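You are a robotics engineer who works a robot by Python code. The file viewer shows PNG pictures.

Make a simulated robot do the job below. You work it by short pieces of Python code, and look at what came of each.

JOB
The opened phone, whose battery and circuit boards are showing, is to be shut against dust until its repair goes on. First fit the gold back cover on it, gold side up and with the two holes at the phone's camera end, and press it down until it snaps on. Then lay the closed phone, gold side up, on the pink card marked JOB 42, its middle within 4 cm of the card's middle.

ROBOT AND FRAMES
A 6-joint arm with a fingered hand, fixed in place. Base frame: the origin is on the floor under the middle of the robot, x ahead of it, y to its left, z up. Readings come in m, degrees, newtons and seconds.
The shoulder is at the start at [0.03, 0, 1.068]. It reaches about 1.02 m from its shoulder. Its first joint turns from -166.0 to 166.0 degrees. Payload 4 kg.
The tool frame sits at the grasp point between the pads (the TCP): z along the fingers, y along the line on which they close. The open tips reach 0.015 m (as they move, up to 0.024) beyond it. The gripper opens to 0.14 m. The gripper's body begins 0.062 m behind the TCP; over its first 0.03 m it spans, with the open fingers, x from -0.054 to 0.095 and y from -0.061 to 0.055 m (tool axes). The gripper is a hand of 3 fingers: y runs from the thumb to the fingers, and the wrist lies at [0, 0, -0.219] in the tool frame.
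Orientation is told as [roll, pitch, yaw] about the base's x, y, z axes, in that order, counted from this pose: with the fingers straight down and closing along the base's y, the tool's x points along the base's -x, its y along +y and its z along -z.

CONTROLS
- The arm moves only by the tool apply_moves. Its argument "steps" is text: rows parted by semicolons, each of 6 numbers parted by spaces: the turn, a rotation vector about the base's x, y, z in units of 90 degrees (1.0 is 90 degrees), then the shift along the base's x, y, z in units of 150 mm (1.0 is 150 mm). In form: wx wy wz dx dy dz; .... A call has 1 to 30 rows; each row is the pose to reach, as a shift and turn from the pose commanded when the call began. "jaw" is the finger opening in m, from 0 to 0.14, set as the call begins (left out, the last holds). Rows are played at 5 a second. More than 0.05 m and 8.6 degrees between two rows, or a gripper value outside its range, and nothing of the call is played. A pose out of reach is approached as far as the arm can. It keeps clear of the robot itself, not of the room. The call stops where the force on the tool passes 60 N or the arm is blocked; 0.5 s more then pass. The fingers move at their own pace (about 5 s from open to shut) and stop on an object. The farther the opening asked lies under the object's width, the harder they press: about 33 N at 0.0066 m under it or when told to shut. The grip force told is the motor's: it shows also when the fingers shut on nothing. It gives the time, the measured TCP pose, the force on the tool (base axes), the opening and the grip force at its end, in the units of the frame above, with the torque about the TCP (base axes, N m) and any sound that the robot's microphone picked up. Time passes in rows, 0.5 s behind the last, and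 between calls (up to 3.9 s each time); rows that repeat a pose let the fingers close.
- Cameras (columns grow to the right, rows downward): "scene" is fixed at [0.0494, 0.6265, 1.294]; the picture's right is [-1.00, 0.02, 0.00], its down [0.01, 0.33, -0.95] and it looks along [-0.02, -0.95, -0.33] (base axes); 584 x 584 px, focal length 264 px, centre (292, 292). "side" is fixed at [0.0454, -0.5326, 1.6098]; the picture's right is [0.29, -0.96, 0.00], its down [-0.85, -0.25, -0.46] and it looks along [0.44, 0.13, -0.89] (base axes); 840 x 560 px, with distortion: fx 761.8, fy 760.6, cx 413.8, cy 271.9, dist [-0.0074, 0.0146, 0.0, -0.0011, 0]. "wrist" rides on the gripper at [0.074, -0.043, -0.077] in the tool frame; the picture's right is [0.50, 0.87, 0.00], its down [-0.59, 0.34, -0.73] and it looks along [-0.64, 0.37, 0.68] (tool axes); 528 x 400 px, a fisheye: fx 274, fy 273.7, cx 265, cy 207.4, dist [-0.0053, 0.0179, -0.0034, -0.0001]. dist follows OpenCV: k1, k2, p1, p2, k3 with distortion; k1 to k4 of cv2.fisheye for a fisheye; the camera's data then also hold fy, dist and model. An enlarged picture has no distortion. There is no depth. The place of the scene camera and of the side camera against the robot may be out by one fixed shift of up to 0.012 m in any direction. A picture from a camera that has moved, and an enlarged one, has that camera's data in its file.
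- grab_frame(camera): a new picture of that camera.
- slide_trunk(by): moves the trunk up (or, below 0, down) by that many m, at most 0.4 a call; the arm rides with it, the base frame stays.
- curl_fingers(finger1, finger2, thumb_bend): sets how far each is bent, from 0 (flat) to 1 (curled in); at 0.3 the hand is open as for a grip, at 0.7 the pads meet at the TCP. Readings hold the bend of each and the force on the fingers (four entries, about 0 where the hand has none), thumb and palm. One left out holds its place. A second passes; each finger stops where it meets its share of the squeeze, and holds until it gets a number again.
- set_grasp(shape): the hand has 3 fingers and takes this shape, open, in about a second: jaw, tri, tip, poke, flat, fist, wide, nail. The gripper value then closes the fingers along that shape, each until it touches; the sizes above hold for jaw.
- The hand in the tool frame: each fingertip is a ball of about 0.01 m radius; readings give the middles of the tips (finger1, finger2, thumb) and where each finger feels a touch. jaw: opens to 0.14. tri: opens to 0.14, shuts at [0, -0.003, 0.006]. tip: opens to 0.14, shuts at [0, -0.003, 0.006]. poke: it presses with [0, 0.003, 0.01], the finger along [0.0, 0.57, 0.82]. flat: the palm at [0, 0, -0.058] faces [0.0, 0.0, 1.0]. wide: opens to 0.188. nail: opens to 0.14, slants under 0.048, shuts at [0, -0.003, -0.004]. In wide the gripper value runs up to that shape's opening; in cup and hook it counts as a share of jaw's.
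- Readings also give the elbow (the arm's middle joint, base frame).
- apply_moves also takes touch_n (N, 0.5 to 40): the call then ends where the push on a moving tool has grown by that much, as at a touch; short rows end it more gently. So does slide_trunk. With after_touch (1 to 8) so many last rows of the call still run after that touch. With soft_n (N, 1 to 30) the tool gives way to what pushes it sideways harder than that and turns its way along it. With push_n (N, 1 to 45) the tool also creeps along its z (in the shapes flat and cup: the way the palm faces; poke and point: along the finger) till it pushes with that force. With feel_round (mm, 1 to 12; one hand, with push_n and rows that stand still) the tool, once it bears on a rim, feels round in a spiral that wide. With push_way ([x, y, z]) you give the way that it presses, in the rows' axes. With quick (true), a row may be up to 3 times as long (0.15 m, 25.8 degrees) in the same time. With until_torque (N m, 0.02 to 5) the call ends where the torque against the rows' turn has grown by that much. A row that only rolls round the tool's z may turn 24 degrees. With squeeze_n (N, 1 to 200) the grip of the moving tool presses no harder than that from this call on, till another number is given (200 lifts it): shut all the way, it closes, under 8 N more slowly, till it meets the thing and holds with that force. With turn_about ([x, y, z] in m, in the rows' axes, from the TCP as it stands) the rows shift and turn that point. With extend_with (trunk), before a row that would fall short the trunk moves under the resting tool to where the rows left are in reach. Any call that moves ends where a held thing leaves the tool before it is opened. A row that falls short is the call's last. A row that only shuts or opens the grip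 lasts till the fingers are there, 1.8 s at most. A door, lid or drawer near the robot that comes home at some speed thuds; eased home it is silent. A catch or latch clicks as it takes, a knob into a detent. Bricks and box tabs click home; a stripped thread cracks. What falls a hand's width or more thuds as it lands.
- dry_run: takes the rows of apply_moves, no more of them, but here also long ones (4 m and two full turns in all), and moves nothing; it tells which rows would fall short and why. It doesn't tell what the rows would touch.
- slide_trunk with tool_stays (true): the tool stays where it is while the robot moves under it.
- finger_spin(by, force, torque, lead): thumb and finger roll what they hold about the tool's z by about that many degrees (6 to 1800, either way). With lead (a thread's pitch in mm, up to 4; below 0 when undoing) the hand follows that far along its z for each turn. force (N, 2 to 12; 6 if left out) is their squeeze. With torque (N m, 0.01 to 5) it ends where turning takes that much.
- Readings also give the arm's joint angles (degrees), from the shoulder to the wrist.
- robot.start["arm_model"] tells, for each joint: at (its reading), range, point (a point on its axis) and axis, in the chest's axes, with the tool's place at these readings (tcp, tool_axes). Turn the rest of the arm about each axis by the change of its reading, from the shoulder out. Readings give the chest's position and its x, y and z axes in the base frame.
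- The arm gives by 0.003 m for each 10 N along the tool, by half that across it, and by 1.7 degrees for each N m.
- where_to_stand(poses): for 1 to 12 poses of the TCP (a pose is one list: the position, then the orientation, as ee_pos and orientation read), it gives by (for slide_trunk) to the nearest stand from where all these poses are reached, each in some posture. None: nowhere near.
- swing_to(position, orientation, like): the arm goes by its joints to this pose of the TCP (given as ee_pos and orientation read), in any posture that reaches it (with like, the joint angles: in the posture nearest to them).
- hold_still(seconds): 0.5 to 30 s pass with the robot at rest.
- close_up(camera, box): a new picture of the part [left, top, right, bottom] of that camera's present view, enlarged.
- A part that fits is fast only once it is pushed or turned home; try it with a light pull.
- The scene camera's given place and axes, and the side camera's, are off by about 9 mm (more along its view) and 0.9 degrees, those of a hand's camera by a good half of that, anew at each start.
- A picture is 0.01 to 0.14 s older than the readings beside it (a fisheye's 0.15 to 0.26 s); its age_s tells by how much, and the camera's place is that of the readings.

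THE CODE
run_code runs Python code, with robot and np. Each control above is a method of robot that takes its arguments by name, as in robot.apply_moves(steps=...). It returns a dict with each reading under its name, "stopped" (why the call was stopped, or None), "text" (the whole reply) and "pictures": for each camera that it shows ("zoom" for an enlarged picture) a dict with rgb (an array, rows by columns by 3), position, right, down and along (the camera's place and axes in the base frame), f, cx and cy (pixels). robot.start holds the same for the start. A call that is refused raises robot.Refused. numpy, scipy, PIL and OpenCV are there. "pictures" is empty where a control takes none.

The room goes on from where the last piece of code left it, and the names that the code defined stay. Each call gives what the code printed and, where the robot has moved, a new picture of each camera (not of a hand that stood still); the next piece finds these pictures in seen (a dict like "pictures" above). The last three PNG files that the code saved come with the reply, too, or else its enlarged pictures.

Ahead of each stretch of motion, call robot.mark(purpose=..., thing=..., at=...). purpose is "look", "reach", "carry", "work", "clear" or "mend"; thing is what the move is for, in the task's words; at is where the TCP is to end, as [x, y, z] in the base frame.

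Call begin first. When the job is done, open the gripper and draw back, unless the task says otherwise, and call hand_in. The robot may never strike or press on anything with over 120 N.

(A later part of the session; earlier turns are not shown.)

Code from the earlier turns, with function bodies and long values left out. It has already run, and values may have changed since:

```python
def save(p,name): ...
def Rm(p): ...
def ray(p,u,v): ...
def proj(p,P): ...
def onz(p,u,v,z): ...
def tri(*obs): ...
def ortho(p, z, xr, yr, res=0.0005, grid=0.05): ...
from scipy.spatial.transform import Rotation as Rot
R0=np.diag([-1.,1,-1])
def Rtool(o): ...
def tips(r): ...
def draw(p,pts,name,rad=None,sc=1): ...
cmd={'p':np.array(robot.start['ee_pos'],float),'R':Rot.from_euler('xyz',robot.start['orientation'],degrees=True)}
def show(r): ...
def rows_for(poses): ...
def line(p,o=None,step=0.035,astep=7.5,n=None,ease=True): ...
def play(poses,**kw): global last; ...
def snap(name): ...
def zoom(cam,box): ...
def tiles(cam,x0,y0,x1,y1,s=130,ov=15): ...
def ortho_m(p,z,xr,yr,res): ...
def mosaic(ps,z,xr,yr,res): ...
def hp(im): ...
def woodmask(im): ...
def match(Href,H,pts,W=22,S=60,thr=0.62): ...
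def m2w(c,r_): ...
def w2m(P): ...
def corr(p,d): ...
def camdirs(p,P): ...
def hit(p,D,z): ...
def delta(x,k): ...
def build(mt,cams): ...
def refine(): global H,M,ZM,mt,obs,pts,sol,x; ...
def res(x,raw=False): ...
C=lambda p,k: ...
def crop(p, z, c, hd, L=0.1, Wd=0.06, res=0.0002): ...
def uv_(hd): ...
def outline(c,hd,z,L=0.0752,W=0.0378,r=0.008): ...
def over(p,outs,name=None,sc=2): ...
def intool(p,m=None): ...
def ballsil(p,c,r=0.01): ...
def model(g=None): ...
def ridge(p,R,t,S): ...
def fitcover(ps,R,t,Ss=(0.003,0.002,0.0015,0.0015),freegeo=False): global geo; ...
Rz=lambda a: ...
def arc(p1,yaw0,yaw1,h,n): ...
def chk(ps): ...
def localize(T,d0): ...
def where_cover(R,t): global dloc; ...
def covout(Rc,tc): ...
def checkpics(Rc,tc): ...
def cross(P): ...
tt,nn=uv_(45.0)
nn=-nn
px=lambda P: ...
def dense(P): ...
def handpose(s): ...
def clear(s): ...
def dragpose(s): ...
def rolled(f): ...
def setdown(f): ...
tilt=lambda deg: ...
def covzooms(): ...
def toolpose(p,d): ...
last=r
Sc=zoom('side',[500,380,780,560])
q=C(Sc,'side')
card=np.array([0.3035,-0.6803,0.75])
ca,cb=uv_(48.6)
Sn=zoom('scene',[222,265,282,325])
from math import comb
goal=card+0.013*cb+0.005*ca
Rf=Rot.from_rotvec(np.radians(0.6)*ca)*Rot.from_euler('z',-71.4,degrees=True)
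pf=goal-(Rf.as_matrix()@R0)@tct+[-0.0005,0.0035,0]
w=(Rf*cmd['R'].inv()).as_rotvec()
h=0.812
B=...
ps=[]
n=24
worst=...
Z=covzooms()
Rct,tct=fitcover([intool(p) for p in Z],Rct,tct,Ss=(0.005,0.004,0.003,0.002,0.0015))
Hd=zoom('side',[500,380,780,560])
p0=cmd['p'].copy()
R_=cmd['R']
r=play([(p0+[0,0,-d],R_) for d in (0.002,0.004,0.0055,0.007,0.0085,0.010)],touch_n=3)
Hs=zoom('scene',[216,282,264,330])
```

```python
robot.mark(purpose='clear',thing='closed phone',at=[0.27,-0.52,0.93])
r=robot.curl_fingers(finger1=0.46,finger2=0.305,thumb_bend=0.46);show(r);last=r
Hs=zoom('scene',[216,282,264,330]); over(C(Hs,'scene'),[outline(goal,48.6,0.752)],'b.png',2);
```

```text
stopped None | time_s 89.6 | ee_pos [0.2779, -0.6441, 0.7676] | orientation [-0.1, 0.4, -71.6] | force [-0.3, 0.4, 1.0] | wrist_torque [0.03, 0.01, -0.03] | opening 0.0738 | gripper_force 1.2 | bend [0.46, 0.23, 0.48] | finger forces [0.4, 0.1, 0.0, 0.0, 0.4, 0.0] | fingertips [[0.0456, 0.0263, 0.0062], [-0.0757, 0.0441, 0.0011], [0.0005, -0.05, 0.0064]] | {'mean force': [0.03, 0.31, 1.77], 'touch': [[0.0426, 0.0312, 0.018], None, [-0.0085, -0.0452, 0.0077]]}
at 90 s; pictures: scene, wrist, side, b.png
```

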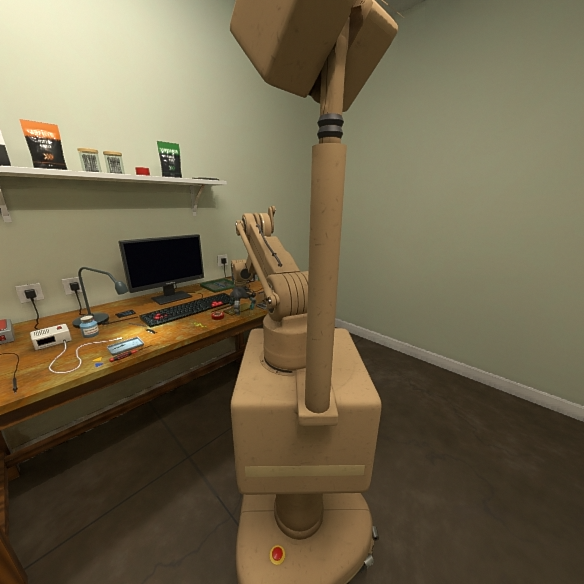

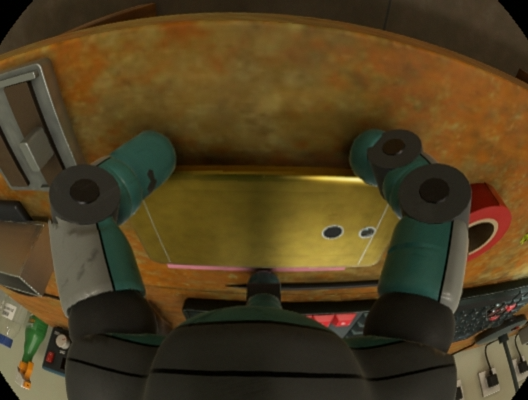

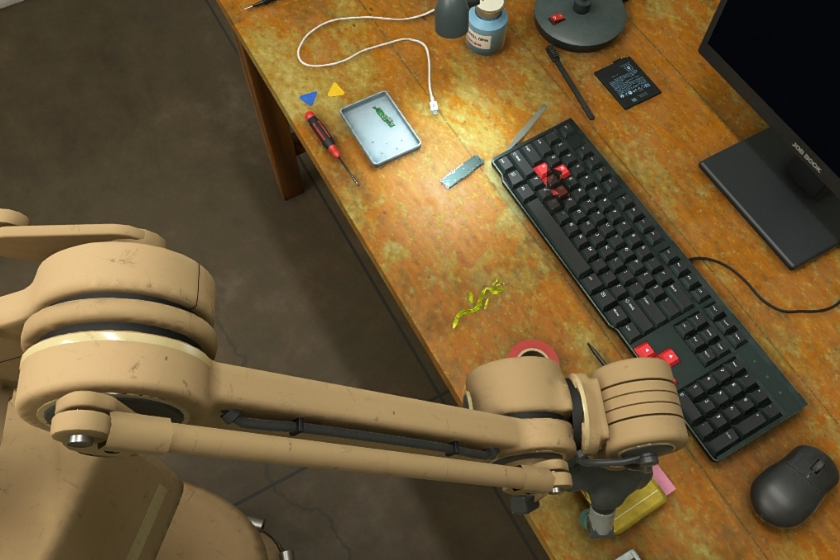

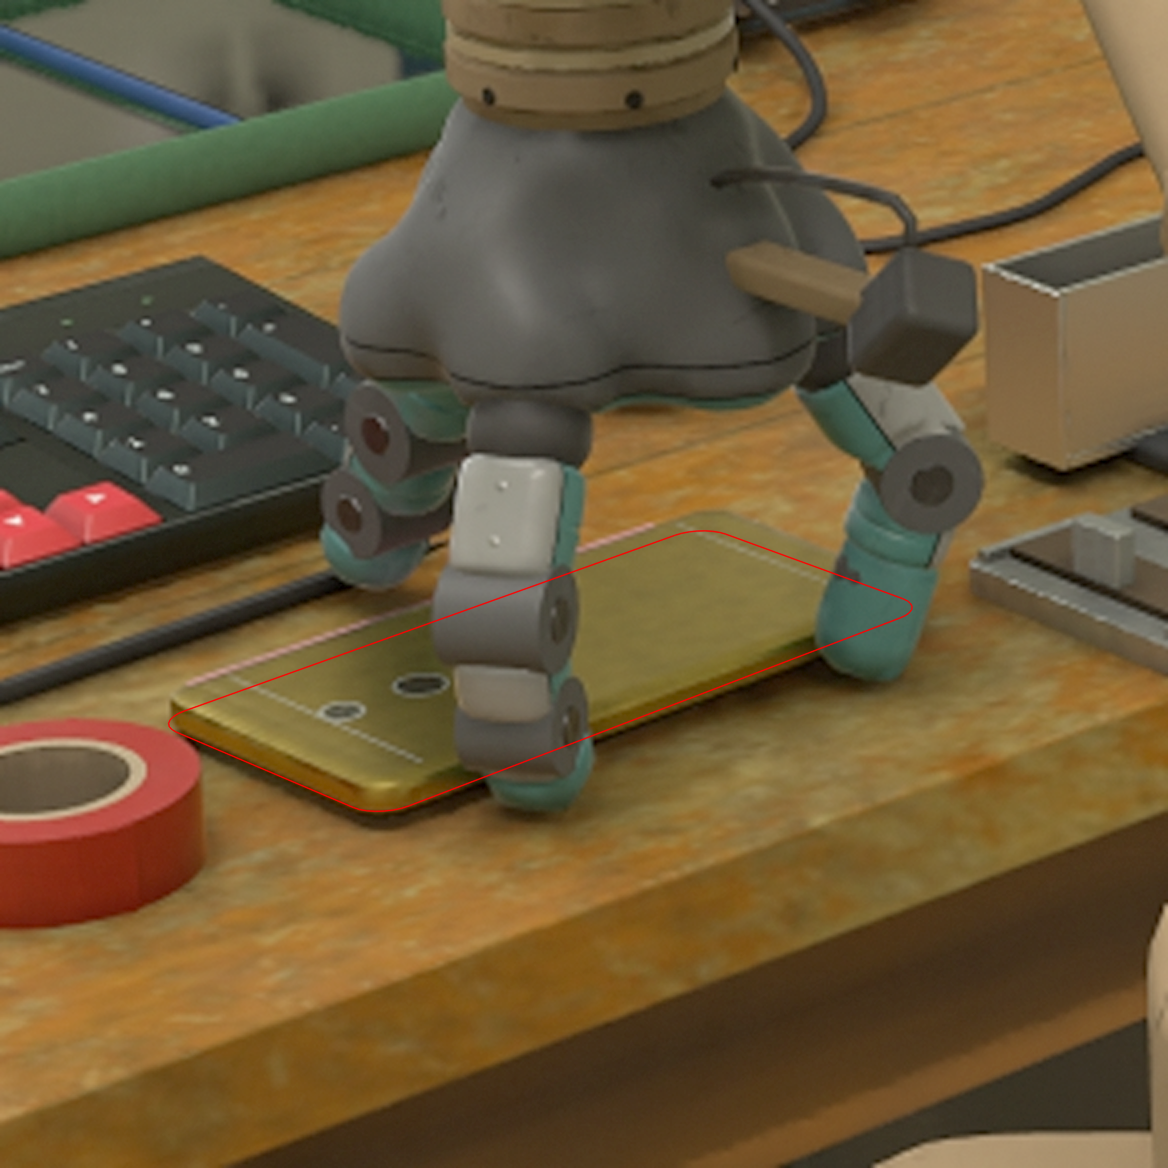

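```python
p0=cmd['p'].copy();R_=cmd['R']; pe=np.array([0.29,-0.48,0.92])
robot.mark(purpose='clear',thing='closed phone',at=[float(k) for k in pe])
p1=p0+0.004*cb+[0,0,0.035]
ps=[(p0+0.002*cb+[0,0,0.002],R_),(p0+0.003*cb+[0,0,0.013],R_),(p1,R_)]
for f,g_ in ((0.08,0.22),(0.24,0.45),(0.45,0.65),(0.67,0.82),(0.86,0.94),(0.97,0.99),(1,1)):
    ps.append((np.array([*(p1+f*(pe-p1))[:2],p1[2]+g_*(pe-p1)[2]]),R_))
print(chk(ps))
r=play(ps,jaw=0.14)
Hs=zoom('scene',[216,282,264,330]); Hd=zoom('side',[495,375,735,545])
Rc,tc=fitcover([C(Hs,'scene'),C(Hd,'side')],Rz(48.0),goal+0.003*cb+[0,0,0.0095],Ss=(0.006,0.005,0.004,0.003,0.002,0.0015))
print('from card middle',(tc-card)@Rz(48.6))
over(Hs,[],'b.png',2); over(Hd,[],'a.png',1.4);
```

```text
(np.float64(0.04134320780766433), np.float64(0.0))
stopped None | time_s 92.0 | ee_pos [0.2877, -0.4809, 0.9212] | orientation [-0.2, 0.4, -71.6] | force [-0.8, -0.5, -0.4] | wrist_torque [0.02, -0.02, 0.01] | opening 0.1393 | gripper_force 0.1 | bend [0.29, 0.29, 0.28] | finger forces [0.1, 0.1, 0.0, 0.1, 0.0, 0.0] | fingertips [[0.0699, 0.0397, 0.0061], [-0.0701, 0.0399, 0.0062], [-0.0002, -0.0804, 0.0044]] | {"joints allow a turn about the tool's z of": [250.0, -90.0]}
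n [59, 103] med mm 0.069 t [ 0.2944 -0.6619  0.7606] rpy [ 0.0189 -0.0255 47.3149]
from card middle [0.0078 0.019  0.0106]
at 92 s; pictures: scene, wrist, side, b.png, a.png
```

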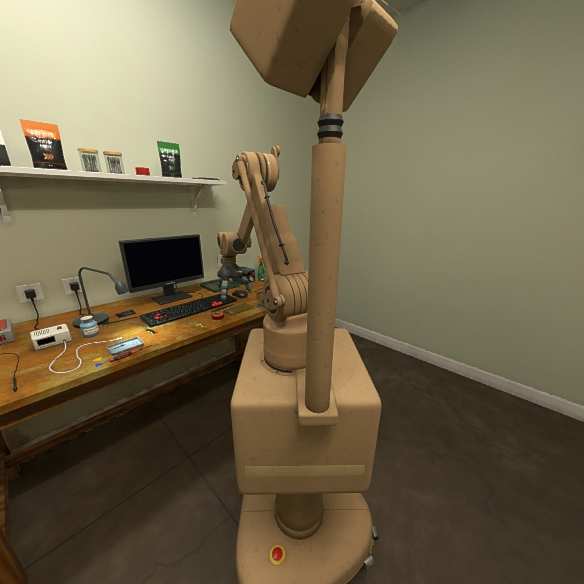

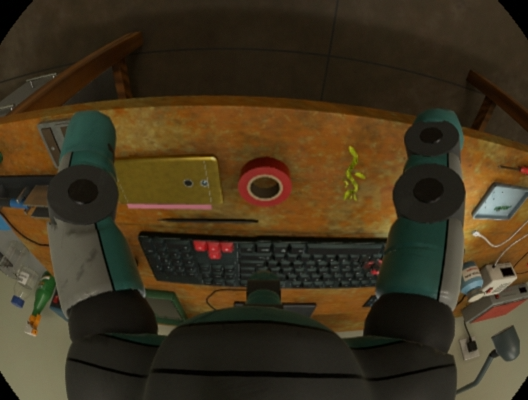

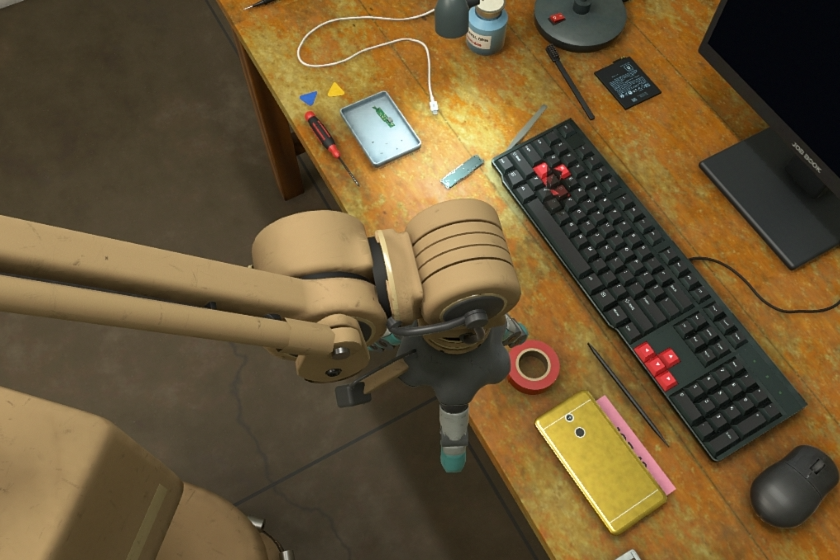

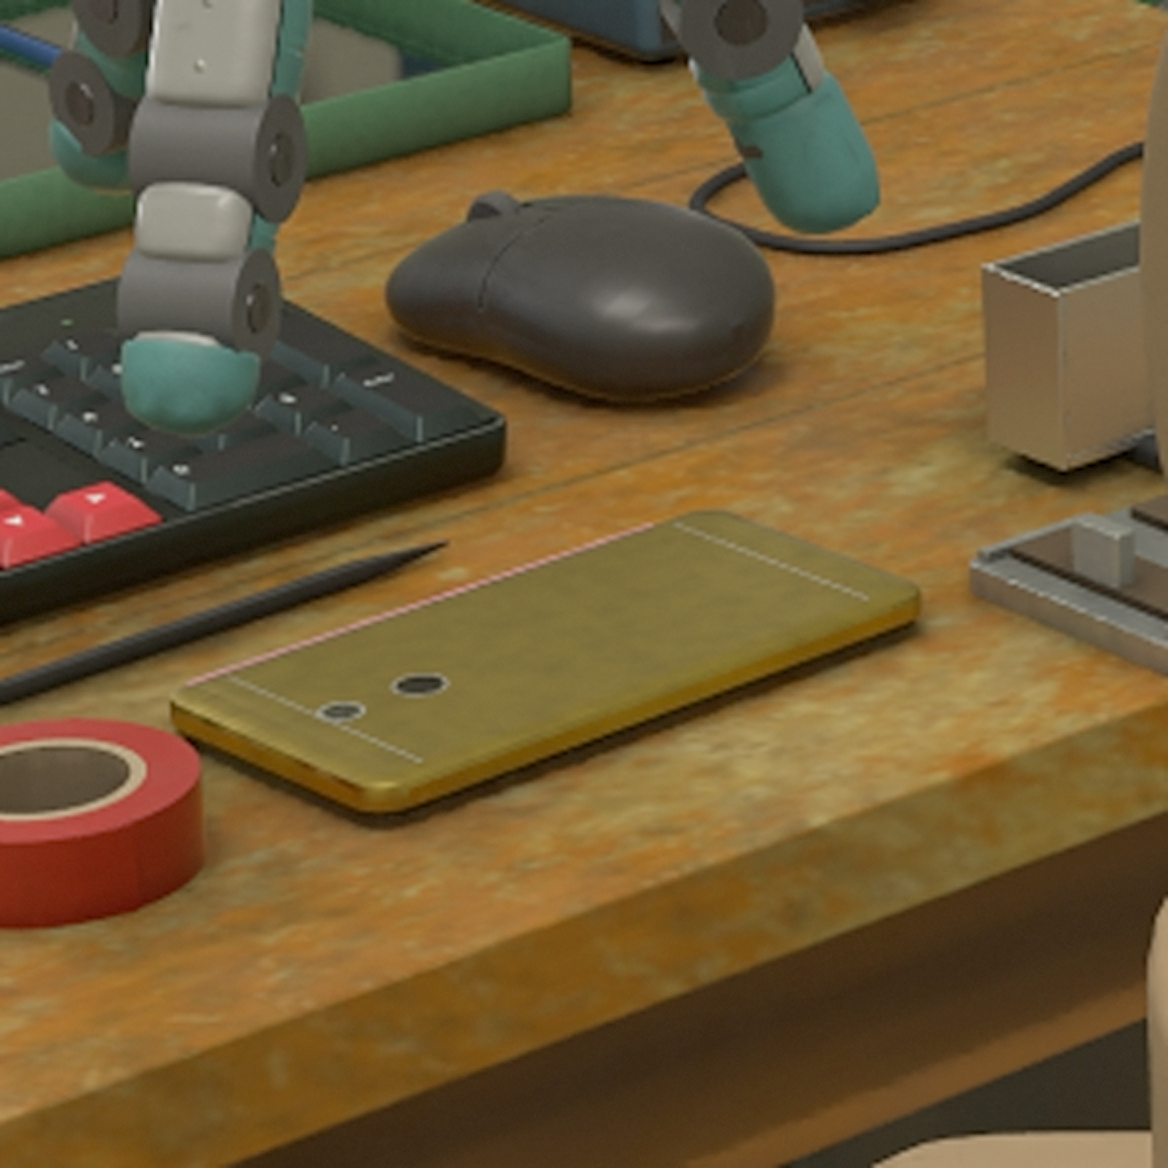

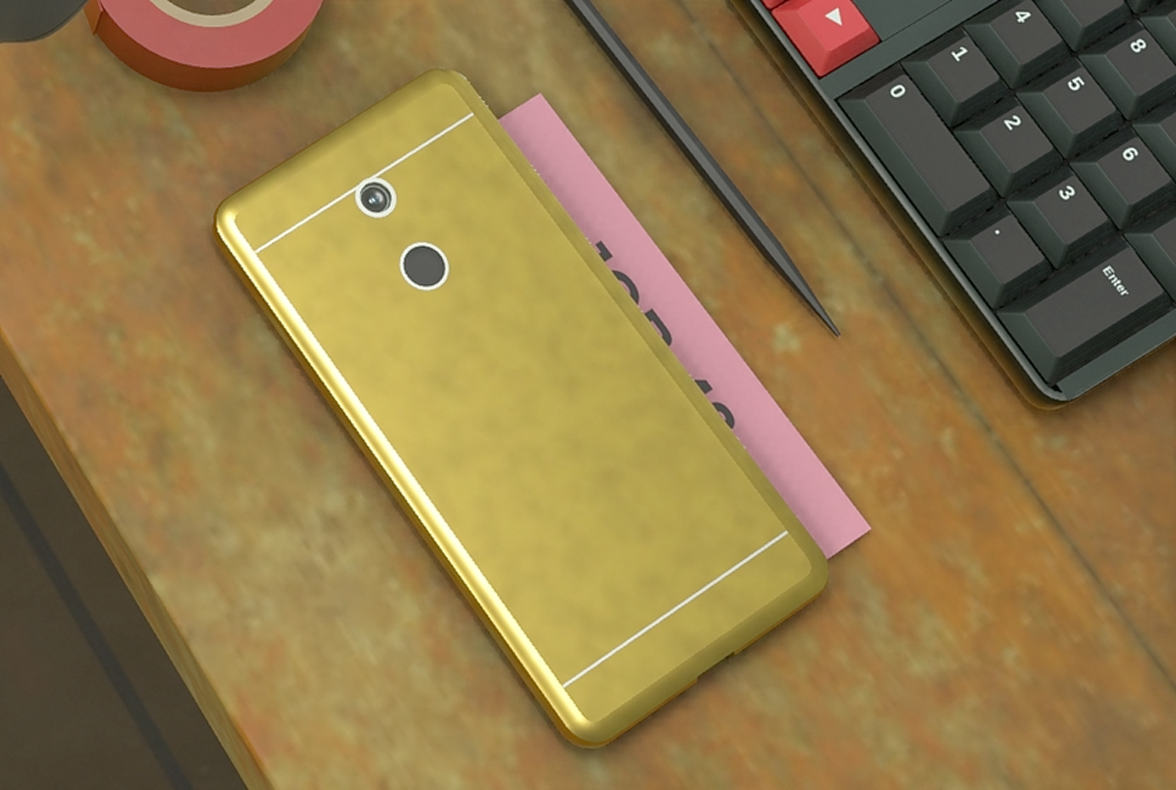

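```python
k=[tri((C(Sc,'side'),u_/1.3,v_/1.3),(C(Sn,'scene'),s_/1.5,t_/1.5))[0] for u_,v_,s_,t_ in ((410,82,27,660),(695,442,299,560),(490,594,432,609),(210,217,158,712))]
zc=np.mean([p[2] for p in k]); wc=np.linalg.norm(k[0]-k[3]); print('card top',zc,'width',wc,'middle before',np.mean(k,0))
A_,B_=onz(C(Hd,'side'),541/1.4,94/1.4,zc),onz(C(Hd,'side'),871/1.4,530/1.4,zc); e=(A_-B_)/np.linalg.norm(A_-B_)
mid=(A_+B_)/2+wc/2*np.array([-e[1],e[0],0]); print('middle now',mid,'phone off by',np.linalg.norm((tc-mid)[:2]),'height',tc[2]-zc)
```

```text
card top 0.7521985857595052 width 0.07538918918261583 middle before [ 0.3026 -0.68    0.7522]
middle now [ 0.3021 -0.678   0.7522] phone off by 0.017834539090817548 height 0.008448903275743769
at 92 s; pictures: none, as the robot has not moved
```

Request:
hand_in()

```text
Handed in.
```

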